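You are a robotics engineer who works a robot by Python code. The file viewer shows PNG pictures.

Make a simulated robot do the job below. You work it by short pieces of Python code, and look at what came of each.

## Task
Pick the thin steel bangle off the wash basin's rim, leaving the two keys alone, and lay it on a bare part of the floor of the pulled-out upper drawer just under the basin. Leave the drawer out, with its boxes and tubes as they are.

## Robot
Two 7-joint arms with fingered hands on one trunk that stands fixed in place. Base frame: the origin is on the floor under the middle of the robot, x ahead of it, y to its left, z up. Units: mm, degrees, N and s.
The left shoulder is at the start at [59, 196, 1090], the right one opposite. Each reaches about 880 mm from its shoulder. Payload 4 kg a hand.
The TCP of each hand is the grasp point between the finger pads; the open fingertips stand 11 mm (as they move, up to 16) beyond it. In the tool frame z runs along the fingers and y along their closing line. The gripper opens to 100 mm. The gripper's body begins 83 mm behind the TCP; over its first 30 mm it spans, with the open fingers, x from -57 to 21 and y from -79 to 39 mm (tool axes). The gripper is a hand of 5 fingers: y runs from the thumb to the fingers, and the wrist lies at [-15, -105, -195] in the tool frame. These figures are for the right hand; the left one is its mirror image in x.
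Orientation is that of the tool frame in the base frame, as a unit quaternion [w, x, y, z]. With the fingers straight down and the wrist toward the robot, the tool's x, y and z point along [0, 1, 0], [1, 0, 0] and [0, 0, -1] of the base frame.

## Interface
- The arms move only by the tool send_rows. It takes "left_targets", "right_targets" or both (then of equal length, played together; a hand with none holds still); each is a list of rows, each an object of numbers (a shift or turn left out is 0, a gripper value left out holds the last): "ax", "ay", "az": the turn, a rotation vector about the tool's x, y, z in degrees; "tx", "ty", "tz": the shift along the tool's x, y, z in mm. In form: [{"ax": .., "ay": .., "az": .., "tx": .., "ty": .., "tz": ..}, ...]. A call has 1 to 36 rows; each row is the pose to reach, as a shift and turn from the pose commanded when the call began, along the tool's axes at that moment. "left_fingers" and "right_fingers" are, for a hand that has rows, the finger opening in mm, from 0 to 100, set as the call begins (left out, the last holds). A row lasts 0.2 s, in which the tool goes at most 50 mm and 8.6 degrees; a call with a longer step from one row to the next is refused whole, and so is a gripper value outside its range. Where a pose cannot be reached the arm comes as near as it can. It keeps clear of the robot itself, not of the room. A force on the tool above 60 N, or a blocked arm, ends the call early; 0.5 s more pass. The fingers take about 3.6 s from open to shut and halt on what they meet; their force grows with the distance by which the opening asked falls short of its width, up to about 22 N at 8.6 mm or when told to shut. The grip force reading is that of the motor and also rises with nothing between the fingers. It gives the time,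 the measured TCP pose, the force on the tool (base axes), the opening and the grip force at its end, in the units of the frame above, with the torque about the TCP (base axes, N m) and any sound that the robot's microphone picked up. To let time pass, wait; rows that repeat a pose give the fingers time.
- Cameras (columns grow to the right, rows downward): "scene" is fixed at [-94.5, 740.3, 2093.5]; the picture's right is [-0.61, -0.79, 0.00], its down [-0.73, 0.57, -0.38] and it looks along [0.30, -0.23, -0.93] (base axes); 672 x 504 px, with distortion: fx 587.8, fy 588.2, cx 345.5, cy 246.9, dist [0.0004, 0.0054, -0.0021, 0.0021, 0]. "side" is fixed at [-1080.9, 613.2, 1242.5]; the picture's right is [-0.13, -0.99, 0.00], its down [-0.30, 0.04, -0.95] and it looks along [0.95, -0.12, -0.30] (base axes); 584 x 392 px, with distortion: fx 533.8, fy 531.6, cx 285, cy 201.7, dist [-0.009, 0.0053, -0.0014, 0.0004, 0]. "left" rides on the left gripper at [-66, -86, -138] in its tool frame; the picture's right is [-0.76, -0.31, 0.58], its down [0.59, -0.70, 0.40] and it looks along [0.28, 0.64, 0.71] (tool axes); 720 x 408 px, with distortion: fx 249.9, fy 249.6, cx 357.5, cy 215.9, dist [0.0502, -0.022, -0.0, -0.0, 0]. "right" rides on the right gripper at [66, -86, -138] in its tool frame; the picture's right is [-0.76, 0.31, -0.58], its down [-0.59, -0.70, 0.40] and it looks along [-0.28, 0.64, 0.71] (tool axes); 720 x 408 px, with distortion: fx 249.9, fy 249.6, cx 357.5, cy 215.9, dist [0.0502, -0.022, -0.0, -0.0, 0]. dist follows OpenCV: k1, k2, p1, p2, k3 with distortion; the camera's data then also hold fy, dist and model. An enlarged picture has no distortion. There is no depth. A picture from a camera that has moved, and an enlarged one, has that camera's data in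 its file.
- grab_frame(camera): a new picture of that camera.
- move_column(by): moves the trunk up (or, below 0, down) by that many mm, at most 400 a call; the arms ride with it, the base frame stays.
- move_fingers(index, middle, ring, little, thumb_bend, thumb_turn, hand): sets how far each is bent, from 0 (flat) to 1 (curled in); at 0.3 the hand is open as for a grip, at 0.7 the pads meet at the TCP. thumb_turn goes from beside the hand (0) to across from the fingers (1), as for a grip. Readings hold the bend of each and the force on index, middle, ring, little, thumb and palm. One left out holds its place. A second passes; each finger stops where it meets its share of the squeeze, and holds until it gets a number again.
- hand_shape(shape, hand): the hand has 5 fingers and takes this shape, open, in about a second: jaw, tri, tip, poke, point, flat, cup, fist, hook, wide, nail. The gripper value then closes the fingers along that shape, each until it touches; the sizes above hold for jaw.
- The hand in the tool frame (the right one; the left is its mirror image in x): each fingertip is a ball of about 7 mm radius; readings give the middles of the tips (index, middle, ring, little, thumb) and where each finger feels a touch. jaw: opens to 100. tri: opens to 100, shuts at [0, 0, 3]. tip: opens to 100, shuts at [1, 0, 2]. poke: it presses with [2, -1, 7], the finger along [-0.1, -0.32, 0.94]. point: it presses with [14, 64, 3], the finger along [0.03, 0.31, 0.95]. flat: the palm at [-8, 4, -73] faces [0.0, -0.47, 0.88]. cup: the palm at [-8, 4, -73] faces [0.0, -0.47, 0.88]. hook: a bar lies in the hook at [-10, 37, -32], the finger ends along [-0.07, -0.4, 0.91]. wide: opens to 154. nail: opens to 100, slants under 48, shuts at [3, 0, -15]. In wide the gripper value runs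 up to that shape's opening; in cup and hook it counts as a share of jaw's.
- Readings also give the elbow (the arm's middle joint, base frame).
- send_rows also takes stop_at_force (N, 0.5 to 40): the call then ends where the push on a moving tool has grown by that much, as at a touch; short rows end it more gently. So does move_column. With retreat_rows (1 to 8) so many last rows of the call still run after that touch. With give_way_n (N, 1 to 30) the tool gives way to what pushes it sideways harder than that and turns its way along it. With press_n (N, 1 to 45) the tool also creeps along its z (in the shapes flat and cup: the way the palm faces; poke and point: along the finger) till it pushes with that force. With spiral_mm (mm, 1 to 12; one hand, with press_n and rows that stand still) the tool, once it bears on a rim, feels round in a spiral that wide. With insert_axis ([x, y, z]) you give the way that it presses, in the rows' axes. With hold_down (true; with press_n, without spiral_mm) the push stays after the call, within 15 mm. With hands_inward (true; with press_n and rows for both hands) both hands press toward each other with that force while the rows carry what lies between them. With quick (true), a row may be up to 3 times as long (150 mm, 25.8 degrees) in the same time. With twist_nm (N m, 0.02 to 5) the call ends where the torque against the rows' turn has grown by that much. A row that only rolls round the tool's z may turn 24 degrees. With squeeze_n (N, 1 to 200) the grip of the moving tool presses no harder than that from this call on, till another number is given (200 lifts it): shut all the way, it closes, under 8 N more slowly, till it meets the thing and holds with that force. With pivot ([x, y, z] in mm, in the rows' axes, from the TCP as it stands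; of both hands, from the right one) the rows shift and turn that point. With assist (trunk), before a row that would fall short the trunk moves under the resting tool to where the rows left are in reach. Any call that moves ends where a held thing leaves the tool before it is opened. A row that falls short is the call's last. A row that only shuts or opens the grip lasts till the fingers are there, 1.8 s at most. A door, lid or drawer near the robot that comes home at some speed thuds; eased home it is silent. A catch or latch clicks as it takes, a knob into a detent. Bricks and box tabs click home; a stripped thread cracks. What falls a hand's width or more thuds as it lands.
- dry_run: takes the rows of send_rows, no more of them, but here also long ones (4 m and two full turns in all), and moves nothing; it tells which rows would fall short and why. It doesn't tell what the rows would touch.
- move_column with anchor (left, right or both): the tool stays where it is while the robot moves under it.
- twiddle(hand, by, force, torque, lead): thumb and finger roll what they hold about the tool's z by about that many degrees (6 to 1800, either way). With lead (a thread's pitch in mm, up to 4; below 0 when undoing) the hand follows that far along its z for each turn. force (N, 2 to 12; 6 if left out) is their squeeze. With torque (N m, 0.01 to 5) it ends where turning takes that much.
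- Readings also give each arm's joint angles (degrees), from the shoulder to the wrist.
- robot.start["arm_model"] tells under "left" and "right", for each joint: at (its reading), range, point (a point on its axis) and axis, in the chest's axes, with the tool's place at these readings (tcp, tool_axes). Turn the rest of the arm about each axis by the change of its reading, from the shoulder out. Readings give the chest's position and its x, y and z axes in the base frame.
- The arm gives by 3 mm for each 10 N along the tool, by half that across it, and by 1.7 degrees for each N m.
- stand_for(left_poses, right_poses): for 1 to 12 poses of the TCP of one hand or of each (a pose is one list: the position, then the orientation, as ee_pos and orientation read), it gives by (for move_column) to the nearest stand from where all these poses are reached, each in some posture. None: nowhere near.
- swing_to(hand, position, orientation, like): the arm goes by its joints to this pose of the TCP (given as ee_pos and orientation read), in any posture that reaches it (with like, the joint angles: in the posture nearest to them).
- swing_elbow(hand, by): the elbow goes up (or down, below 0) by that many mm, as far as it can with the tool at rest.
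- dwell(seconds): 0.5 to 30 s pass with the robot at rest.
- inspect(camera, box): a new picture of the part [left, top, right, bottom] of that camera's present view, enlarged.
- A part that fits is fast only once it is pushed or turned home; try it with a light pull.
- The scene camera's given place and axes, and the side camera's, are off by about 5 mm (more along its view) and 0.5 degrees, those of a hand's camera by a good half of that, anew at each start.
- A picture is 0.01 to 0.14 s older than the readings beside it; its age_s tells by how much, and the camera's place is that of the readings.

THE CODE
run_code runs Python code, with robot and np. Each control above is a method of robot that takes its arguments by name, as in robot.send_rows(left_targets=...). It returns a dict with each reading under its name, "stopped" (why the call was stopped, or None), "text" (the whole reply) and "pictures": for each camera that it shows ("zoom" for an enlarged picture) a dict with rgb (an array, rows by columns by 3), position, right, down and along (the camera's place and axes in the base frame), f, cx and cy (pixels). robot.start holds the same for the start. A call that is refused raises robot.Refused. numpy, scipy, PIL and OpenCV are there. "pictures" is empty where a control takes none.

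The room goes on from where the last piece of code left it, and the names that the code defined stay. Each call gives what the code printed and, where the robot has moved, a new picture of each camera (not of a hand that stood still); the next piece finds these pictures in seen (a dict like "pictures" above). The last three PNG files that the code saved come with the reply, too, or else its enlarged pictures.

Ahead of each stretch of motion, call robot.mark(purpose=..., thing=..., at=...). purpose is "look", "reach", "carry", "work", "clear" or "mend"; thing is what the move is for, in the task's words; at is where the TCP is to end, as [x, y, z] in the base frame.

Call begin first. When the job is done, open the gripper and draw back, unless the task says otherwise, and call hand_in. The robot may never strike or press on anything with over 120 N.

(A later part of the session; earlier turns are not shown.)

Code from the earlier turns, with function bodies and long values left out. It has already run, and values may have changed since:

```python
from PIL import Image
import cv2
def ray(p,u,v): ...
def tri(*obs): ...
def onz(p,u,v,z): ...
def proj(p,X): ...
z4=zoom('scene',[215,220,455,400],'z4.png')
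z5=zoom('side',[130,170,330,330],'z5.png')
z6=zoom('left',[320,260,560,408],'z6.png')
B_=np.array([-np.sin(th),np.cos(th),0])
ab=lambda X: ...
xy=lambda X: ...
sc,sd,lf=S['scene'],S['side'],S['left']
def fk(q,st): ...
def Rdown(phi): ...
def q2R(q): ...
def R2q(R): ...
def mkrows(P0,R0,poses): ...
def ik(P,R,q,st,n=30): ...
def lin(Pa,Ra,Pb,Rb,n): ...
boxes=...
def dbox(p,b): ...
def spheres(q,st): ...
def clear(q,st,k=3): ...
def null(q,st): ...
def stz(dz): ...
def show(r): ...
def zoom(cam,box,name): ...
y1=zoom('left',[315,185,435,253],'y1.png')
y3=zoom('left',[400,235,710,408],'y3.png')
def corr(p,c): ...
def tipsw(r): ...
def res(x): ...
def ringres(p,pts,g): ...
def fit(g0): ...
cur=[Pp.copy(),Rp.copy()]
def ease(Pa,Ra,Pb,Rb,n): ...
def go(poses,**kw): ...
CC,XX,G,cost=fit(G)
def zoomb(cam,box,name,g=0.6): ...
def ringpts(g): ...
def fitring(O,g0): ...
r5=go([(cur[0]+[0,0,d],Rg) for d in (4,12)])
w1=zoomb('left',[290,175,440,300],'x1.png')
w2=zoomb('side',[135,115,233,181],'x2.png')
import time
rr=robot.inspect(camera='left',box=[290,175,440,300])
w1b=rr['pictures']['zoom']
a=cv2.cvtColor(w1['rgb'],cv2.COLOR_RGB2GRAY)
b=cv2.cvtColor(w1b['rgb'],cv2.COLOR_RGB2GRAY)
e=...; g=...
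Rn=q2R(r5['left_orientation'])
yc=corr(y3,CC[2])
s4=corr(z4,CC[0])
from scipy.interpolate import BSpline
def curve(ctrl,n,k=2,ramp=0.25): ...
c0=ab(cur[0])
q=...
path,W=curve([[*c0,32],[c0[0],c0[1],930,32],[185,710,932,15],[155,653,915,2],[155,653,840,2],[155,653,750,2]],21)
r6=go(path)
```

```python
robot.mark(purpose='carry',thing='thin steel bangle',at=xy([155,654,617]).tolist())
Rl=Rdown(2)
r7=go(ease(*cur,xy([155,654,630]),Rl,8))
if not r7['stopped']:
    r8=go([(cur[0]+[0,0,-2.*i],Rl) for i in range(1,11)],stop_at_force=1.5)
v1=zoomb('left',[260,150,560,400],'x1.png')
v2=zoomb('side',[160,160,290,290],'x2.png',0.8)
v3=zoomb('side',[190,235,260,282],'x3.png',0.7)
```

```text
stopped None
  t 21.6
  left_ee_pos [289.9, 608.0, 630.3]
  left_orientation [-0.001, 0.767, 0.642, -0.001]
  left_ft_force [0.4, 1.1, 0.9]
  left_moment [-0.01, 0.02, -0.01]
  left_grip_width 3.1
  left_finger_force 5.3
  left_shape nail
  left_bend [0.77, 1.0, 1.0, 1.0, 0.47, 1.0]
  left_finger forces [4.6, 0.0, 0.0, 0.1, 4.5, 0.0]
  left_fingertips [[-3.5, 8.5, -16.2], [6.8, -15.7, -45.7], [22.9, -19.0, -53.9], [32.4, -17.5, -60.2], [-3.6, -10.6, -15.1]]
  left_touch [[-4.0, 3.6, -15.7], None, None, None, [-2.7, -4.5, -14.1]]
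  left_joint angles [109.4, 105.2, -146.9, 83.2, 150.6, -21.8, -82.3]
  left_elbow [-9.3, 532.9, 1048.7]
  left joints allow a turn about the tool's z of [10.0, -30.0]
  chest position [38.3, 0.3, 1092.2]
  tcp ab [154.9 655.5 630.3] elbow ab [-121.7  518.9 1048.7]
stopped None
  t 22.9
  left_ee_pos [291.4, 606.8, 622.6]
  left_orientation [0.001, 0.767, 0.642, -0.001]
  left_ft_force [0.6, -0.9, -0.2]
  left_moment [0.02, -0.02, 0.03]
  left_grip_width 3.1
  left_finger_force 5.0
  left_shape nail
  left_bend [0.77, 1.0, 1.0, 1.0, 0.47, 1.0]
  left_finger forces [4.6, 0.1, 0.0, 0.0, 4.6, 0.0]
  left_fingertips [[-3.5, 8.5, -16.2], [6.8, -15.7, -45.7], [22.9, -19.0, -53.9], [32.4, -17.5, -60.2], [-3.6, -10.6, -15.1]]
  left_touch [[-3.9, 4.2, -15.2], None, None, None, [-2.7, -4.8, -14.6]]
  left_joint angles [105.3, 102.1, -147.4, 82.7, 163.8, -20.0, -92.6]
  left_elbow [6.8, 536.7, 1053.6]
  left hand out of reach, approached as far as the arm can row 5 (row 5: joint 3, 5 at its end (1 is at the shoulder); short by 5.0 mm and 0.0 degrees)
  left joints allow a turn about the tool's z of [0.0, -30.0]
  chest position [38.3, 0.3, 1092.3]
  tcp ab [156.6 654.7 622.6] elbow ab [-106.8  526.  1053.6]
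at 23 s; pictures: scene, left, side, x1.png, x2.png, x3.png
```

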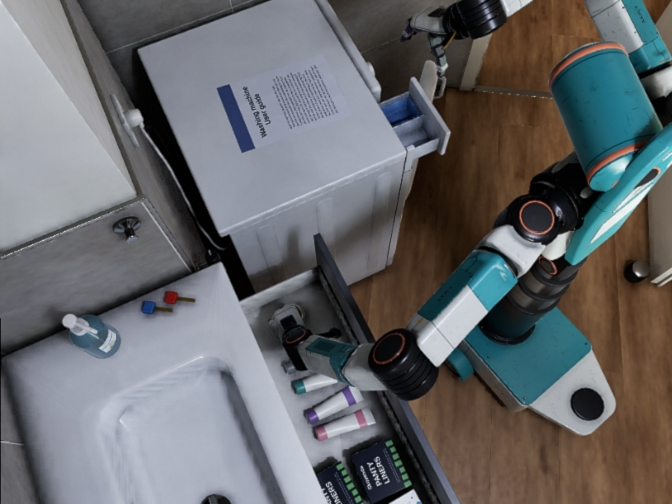

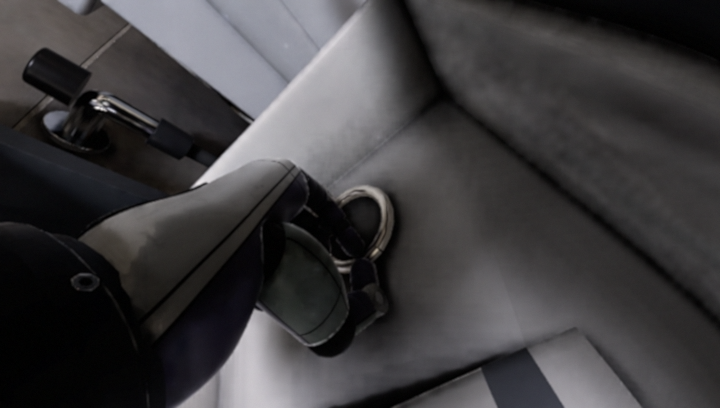

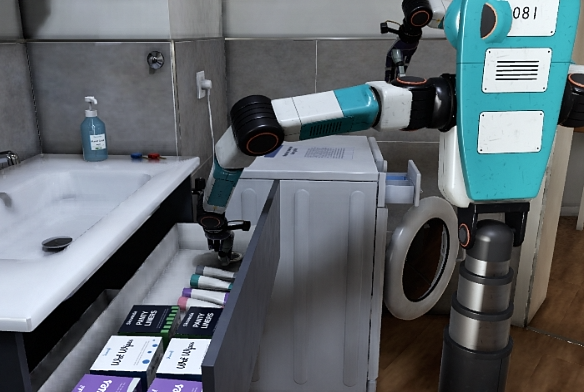

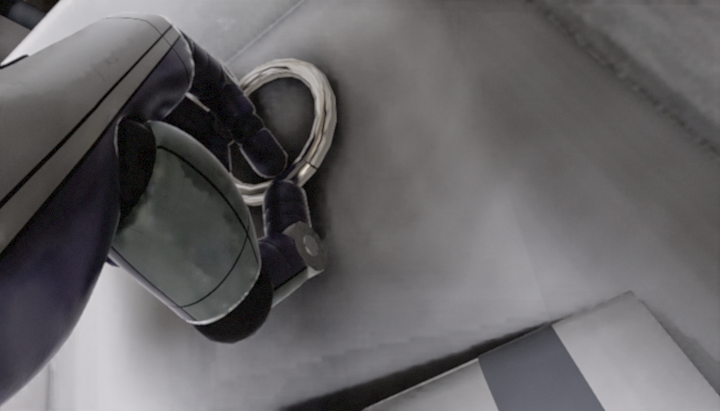

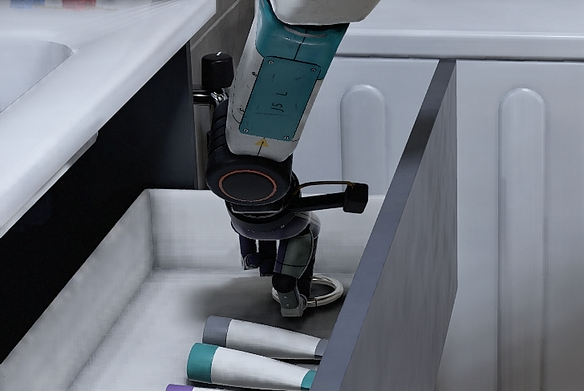

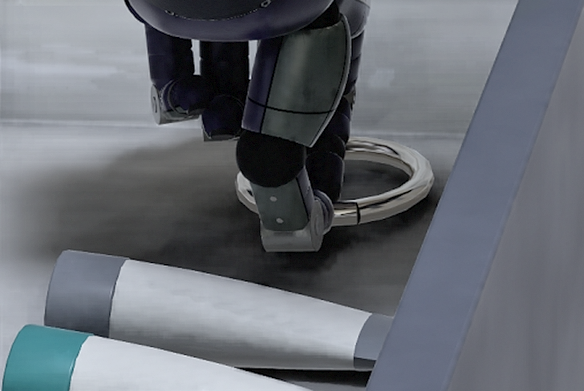

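```python
L8=corr(seen['left'],CC[2])
X,e=tri((yc,576,190),(L8,445,96));print('floor corner',ab(X),e)
X,e=tri((s4,335,338),(corr(v1,CC[2]),632,291));print('tube end',ab(X),e)
print(robot.dry_run(left_targets=[{}])['text'],tipsw(r8))
cur[0]=np.array(r8['left_ee_pos'],float)
for ph,db in ((2,0),(8,0),(12,0),(8,-5),(12,5)):
    pp=lin(*cur,cur[0]+[0,0,-10]+B_*db,Rdown(ph),6)
    q=np.array(r8['left_joint angles'])
    for P,R in pp:q=ik(P,R,q,r8)
    print(ph,db,robot.dry_run(left_targets=mkrows(*cur,pp))['text'][:150],q,np.linalg.norm(fk(q,r8)[1]-pp[-1][0]),clear(q,r8))
```

```text
floor corner [247.4 540.6 618.1] [0.7 0.7]
tube end [ 83.3 575.1 604.3] [1. 1.]
every row is in reach
left fingertips at the last pose, as now bent (base frame): [[299.0, 601.0, 638.0], [276.0, 617.0, 668.0], [276.0, 632.0, 676.0], [280.0, 640.0, 683.0], [279.0, 605.0, 637.0]] [[299.2 601.9 638.8]
 [277.2 616.4 668.3]
 [276.7 632.8 676.4]
 [279.9 641.9 682.7]
 [280.3 605.2 637.7]]
2 0 left hand would fall short: row 3, 4, 5, 6 (row 3: joint 3, 5 at its end (1 is at the shoulder); short by 4.0 mm and 0.0 degrees; another posture of t [ 110.3  101.6 -147.    81.4  164.   -19.8  -95. ] 55.71594490880235 [(('knuckle', 'side'), 11), (('wrist', 'basin'), 24), (('knuckle', 'cab'), 29)]
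8 0 left hand would fall short: row 4, 5, 6 (row 4: joint 3, 5 at its end (1 is at the shoulder); short by 4.0 mm and 1.0 degrees; another posture of the  [ 108.6  102.3 -147.    83.9  164.   -14.4  -89.6] 42.86490423741095 [(('knuckle', 'side'), 17), (('cam', 'front'), 26), (('knuckle', 'cab'), 30)]
12 0 left hand would fall short: row 5, 6 (row 5: joint 3, 5 at its end (1 is at the shoulder); short by 4.0 mm and 2.0 degrees; another posture of the arm [ 107.2  102.6 -147.    85.5  164.   -10.7  -86. ] 33.636262763215804 [(('cam', 'front'), 18), (('knuckle', 'side'), 22), (('knuckle', 'cab'), 32)]
8 -5 left hand would fall short: row 5, 6 (row 5: joint 3, 5 at its end (1 is at the shoulder); short by 4.0 mm and 1.0 degrees; another posture of the arm [ 107.7  102.5 -147.    85.   164.   -13.5  -89.5] 36.58149823197735 [(('cam', 'front'), 20), (('knuckle', 'side'), 20), (('knuckle', 'cab'), 37)]
12 5 left hand would fall short: row 4, 5, 6 (row 4: joint 3, 5 at its end (1 is at the shoulder); short by 4.0 mm and 2.0 degrees; another posture of the  [ 108.1  102.4 -147.    84.4  164.   -11.6  -86.2] 40.03644136614068 [(('knuckle', 'side'), 18), (('cam', 'front'), 25), (('knuckle', 'cab'), 25)]
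at 23 s; pictures: scene, side
```

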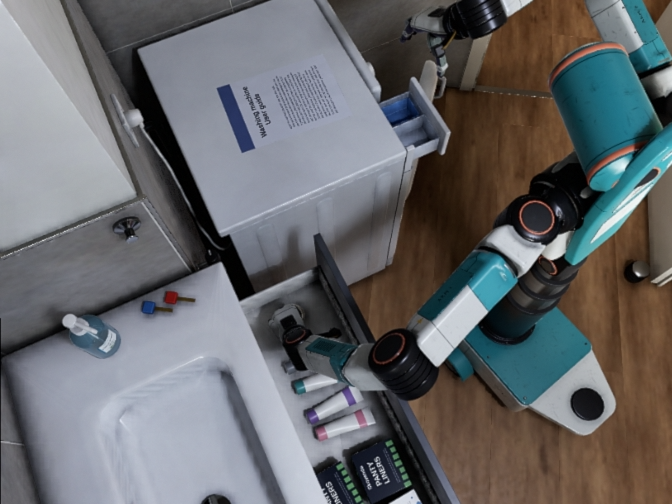

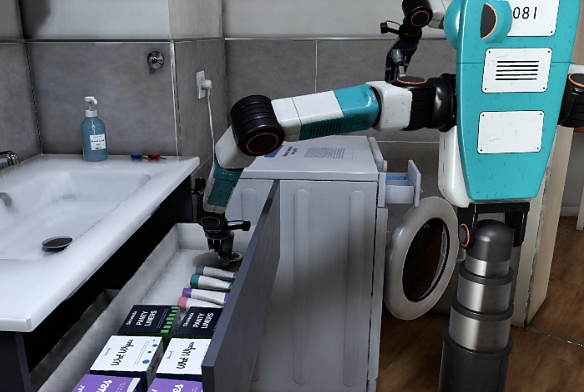

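```python
robot.mark(purpose='carry',thing='thin steel bangle',at=(cur[0]+[0,0,-9]).tolist())
r9=robot.move_column(by=-12,stop_at_force=1.5);show(r9)
v1=zoomb('left',[290,175,440,300],'x1.png',0.5)
v3=zoomb('side',[190,235,260,282],'x3.png',0.6)
```

```text
stopped the force on the tool changed by as much as was asked; the commanded pose is now the measured one
  t 24.1
  left_ee_pos [289.9, 604.9, 616.1]
  left_orientation [0.001, 0.767, 0.642, -0.001]
  left_ft_force [-0.9, -0.1, -0.5]
  left_moment [-0.01, -0.04, -0.01]
  left_grip_width 3.1
  left_finger_force 4.6
  left_shape nail
  left_bend [0.77, 1.0, 1.0, 1.0, 0.47, 1.0]
  left_finger forces [4.7, 0.0, 0.1, 0.0, 4.9, 0.0]
  left_fingertips [[-3.5, 8.5, -16.2], [6.8, -15.7, -45.7], [22.9, -19.0, -53.9], [32.4, -17.5, -60.2], [-2.3, -10.3, -15.3]]
  left_touch [[-3.0, 4.2, -15.6], None, None, None, [-2.4, -5.3, -15.1]]
  left_joint angles [104.2, 102.5, -146.1, 83.1, 163.8, -19.9, -92.7]
  left_elbow [4.9, 535.7, 1049.5]
  chest position [41.8, -0.7, 1084.6]
  tcp ab [155.5 652.5 616.1] elbow ab [-108.4  524.6 1049.5]
at 24 s; pictures: scene, right, left, side, x1.png, x3.png
```

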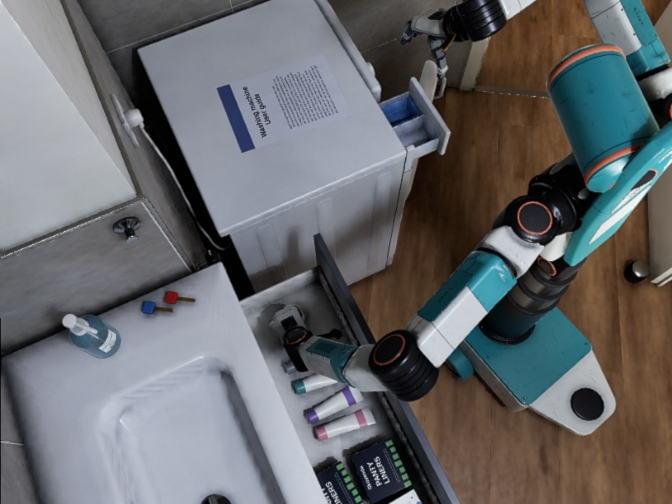

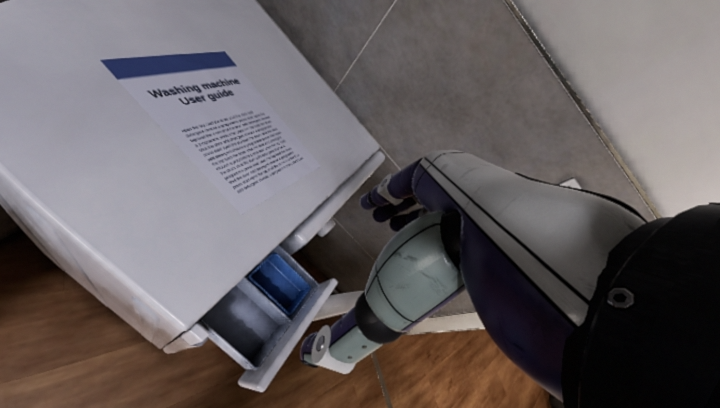

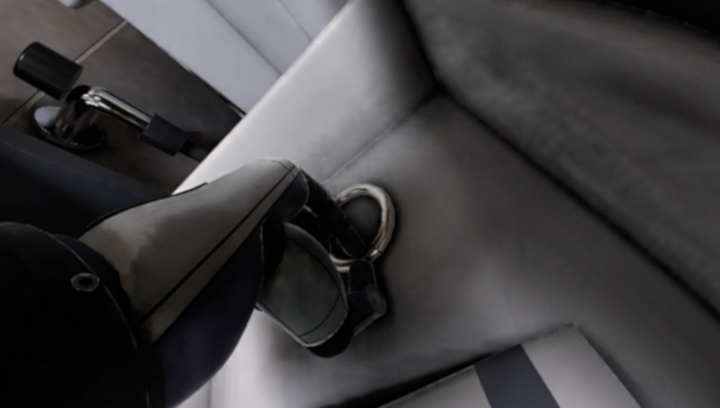

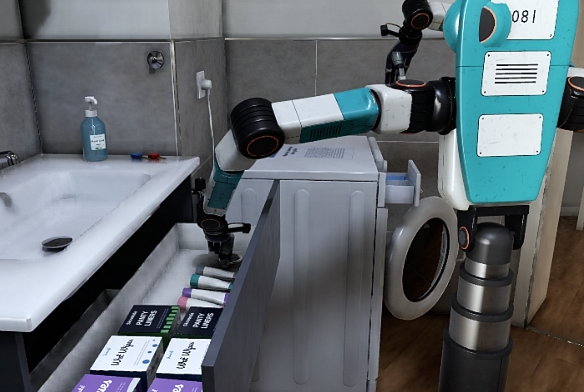

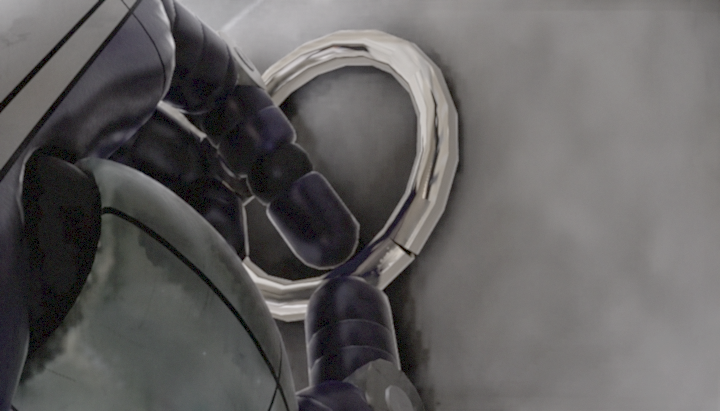

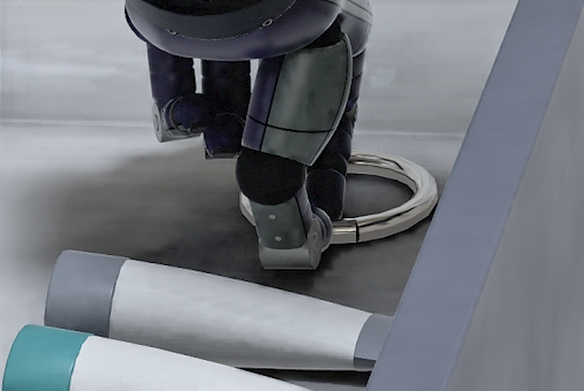

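```python
cur[0]=np.array(r9['left_ee_pos'],float);cur[1]=Rl
Pe=xy([155,645,980])
pp=[(cur[0]+[0,0,d],Rl) for d in (0,0,0.5,1.5,4,10,20,35,55,85,120,160,200,240)]
pp+=[(pp[-1][0]+(Pe-pp[-1][0])*s,Rl) for s in (0.31,0.58,0.8,0.94,1)]
t=robot.dry_run(left_targets=mkrows(*cur,pp))['text'];print(t)
q=np.array(r9['left_joint angles']);cl=[]
for P,R in pp[4:]:
    q=ik(P,R,q,r9);cl.append(clear(q,r9,1)[0])
print(min(cl,key=lambda x:x[1]),q)
assert t.startswith('every row') and min(c[1] for c in cl)>10
robot.mark(purpose='clear',thing='thin steel bangle',at=Pe.tolist())
r10=go(pp,left_fingers=15);print(r10['text'][-300:])
f1=zoom('scene',[130,245,242,329],'x1.png')
f2=zoom('scene',[215,220,455,400],'x2.png')
f3=zoom('side',[130,170,330,330],'x3.png')
```

```text
every row is in reach
left fingertips at the last pose, as now bent (base frame): [[296.0, 593.0, 996.0], [274.0, 610.0, 1026.0], [274.0, 625.0, 1033.0], [277.0, 633.0, 1040.0], [278.0, 599.0, 996.0]]
(('cam', 'front'), 22) [ 59.6 130.1 -64.2 102.1 138.  -51.6 -45.6]
stopped None
  t 29.1
  left_ee_pos [289.3, 597.4, 981.1]
  left_orientation [0.0, 0.767, 0.642, -0.001]
  left_ft_force [0.3, 0.2, 0.1]
  left_moment [0.01, -0.03, 0.02]
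  left_grip_width 15.0
  left_finger_force 0.0
  left_shape nail
  left_bend [0.73, 0.91, 0.94, 0.96, 0.47, 1.0]
  left_finger forces [0.1, 0.1, 0.0, 0.0, 0.1, 0.1]
  left_fingertips [[-3.3, 15.6, -13.8], [9.2, -12.3, -32.0], [23.7, -16.9, -40.7], [33.5, -15.2, -48.5], [-1.9, -16.1, -15.1]]
  left_joint angles [63.1, 128.9, -64.4, 102.2, 134.3, -53.6, -42.6]
  left_elbow [-90.0, 480.9, 1202.3]
  left joints allow a turn about the tool's z of [80.0, -40.0]
  chest position [42.1, -0.7, 1084.4]
  tcp ab [156.5 645.  981.1] elbow ab [-189.6  451.  1202.3]
102.5, -100.5, 99.6, -91.2]
right_elbow: [368.7, -235.3, 1228.4]
left joints allow a turn about the tool's z of: [80.0, -40.0]
trunk travel left (down, up): [-284.0, 463.0]
chest position: [42.1, -0.7, 1084.4]
chest axes: [[0.9906, 0.0002, -0.1367], [-0.0002, 1.0, -0.0002], [0.1367, 0.0002, 0.9906]]
at 29 s; pictures: scene, left, side, x1.png, x2.png, x3.png
```

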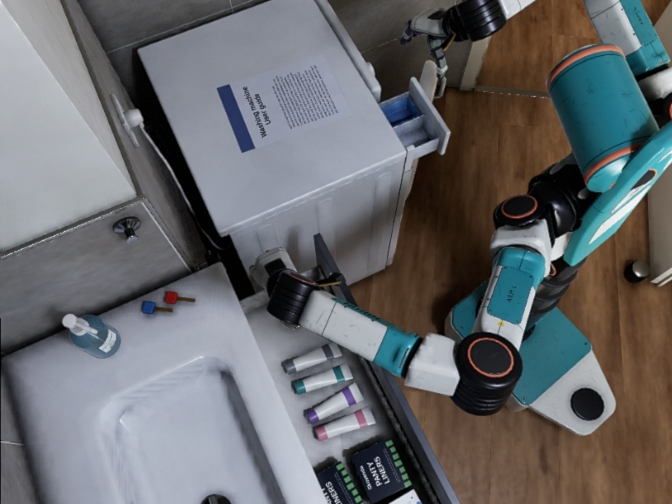

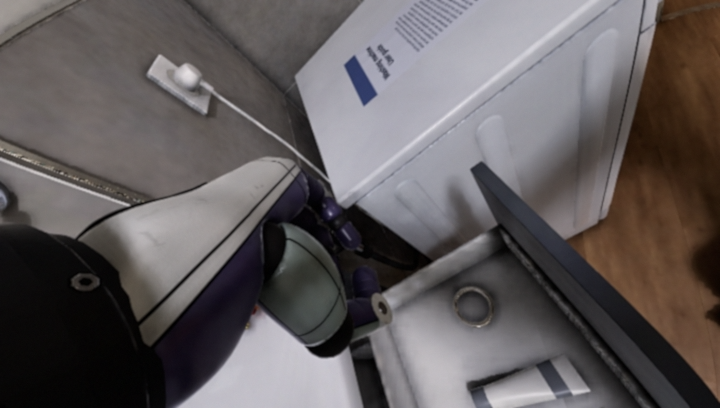

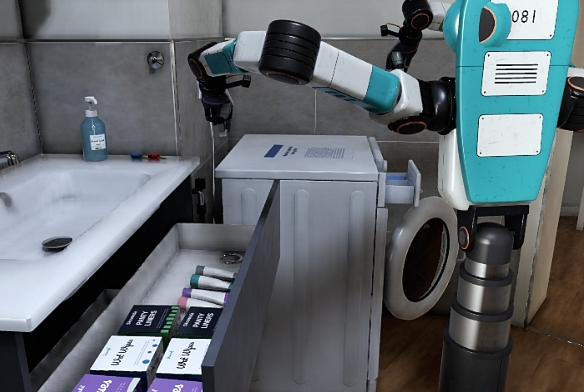

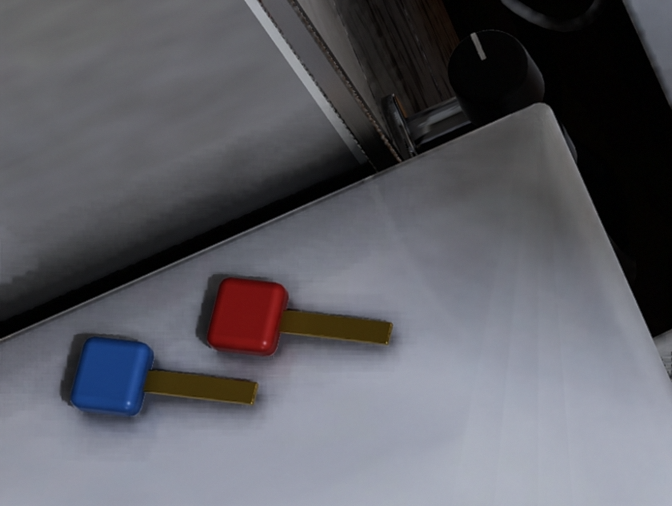

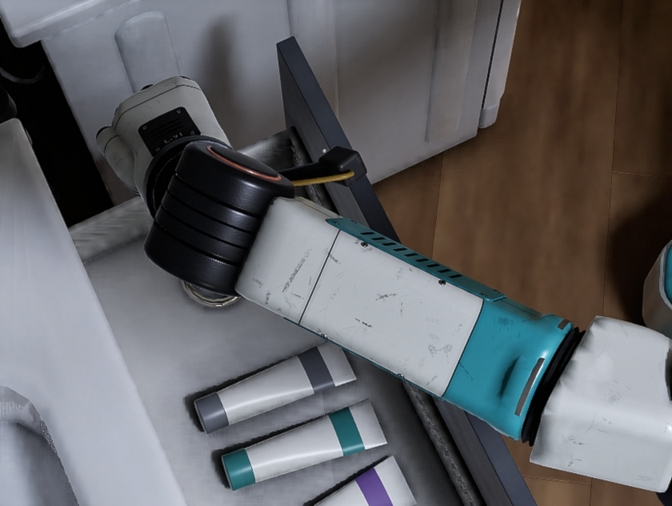

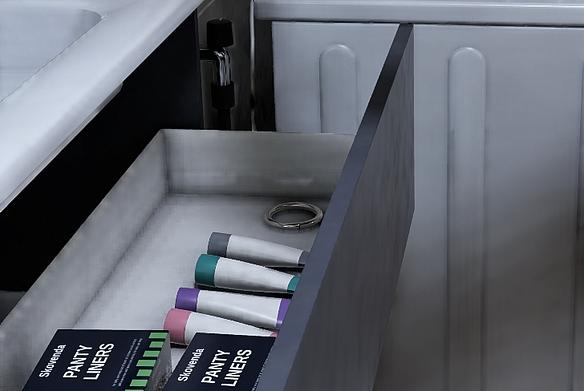

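Request:
hand_in()

```text
Handed in.
```

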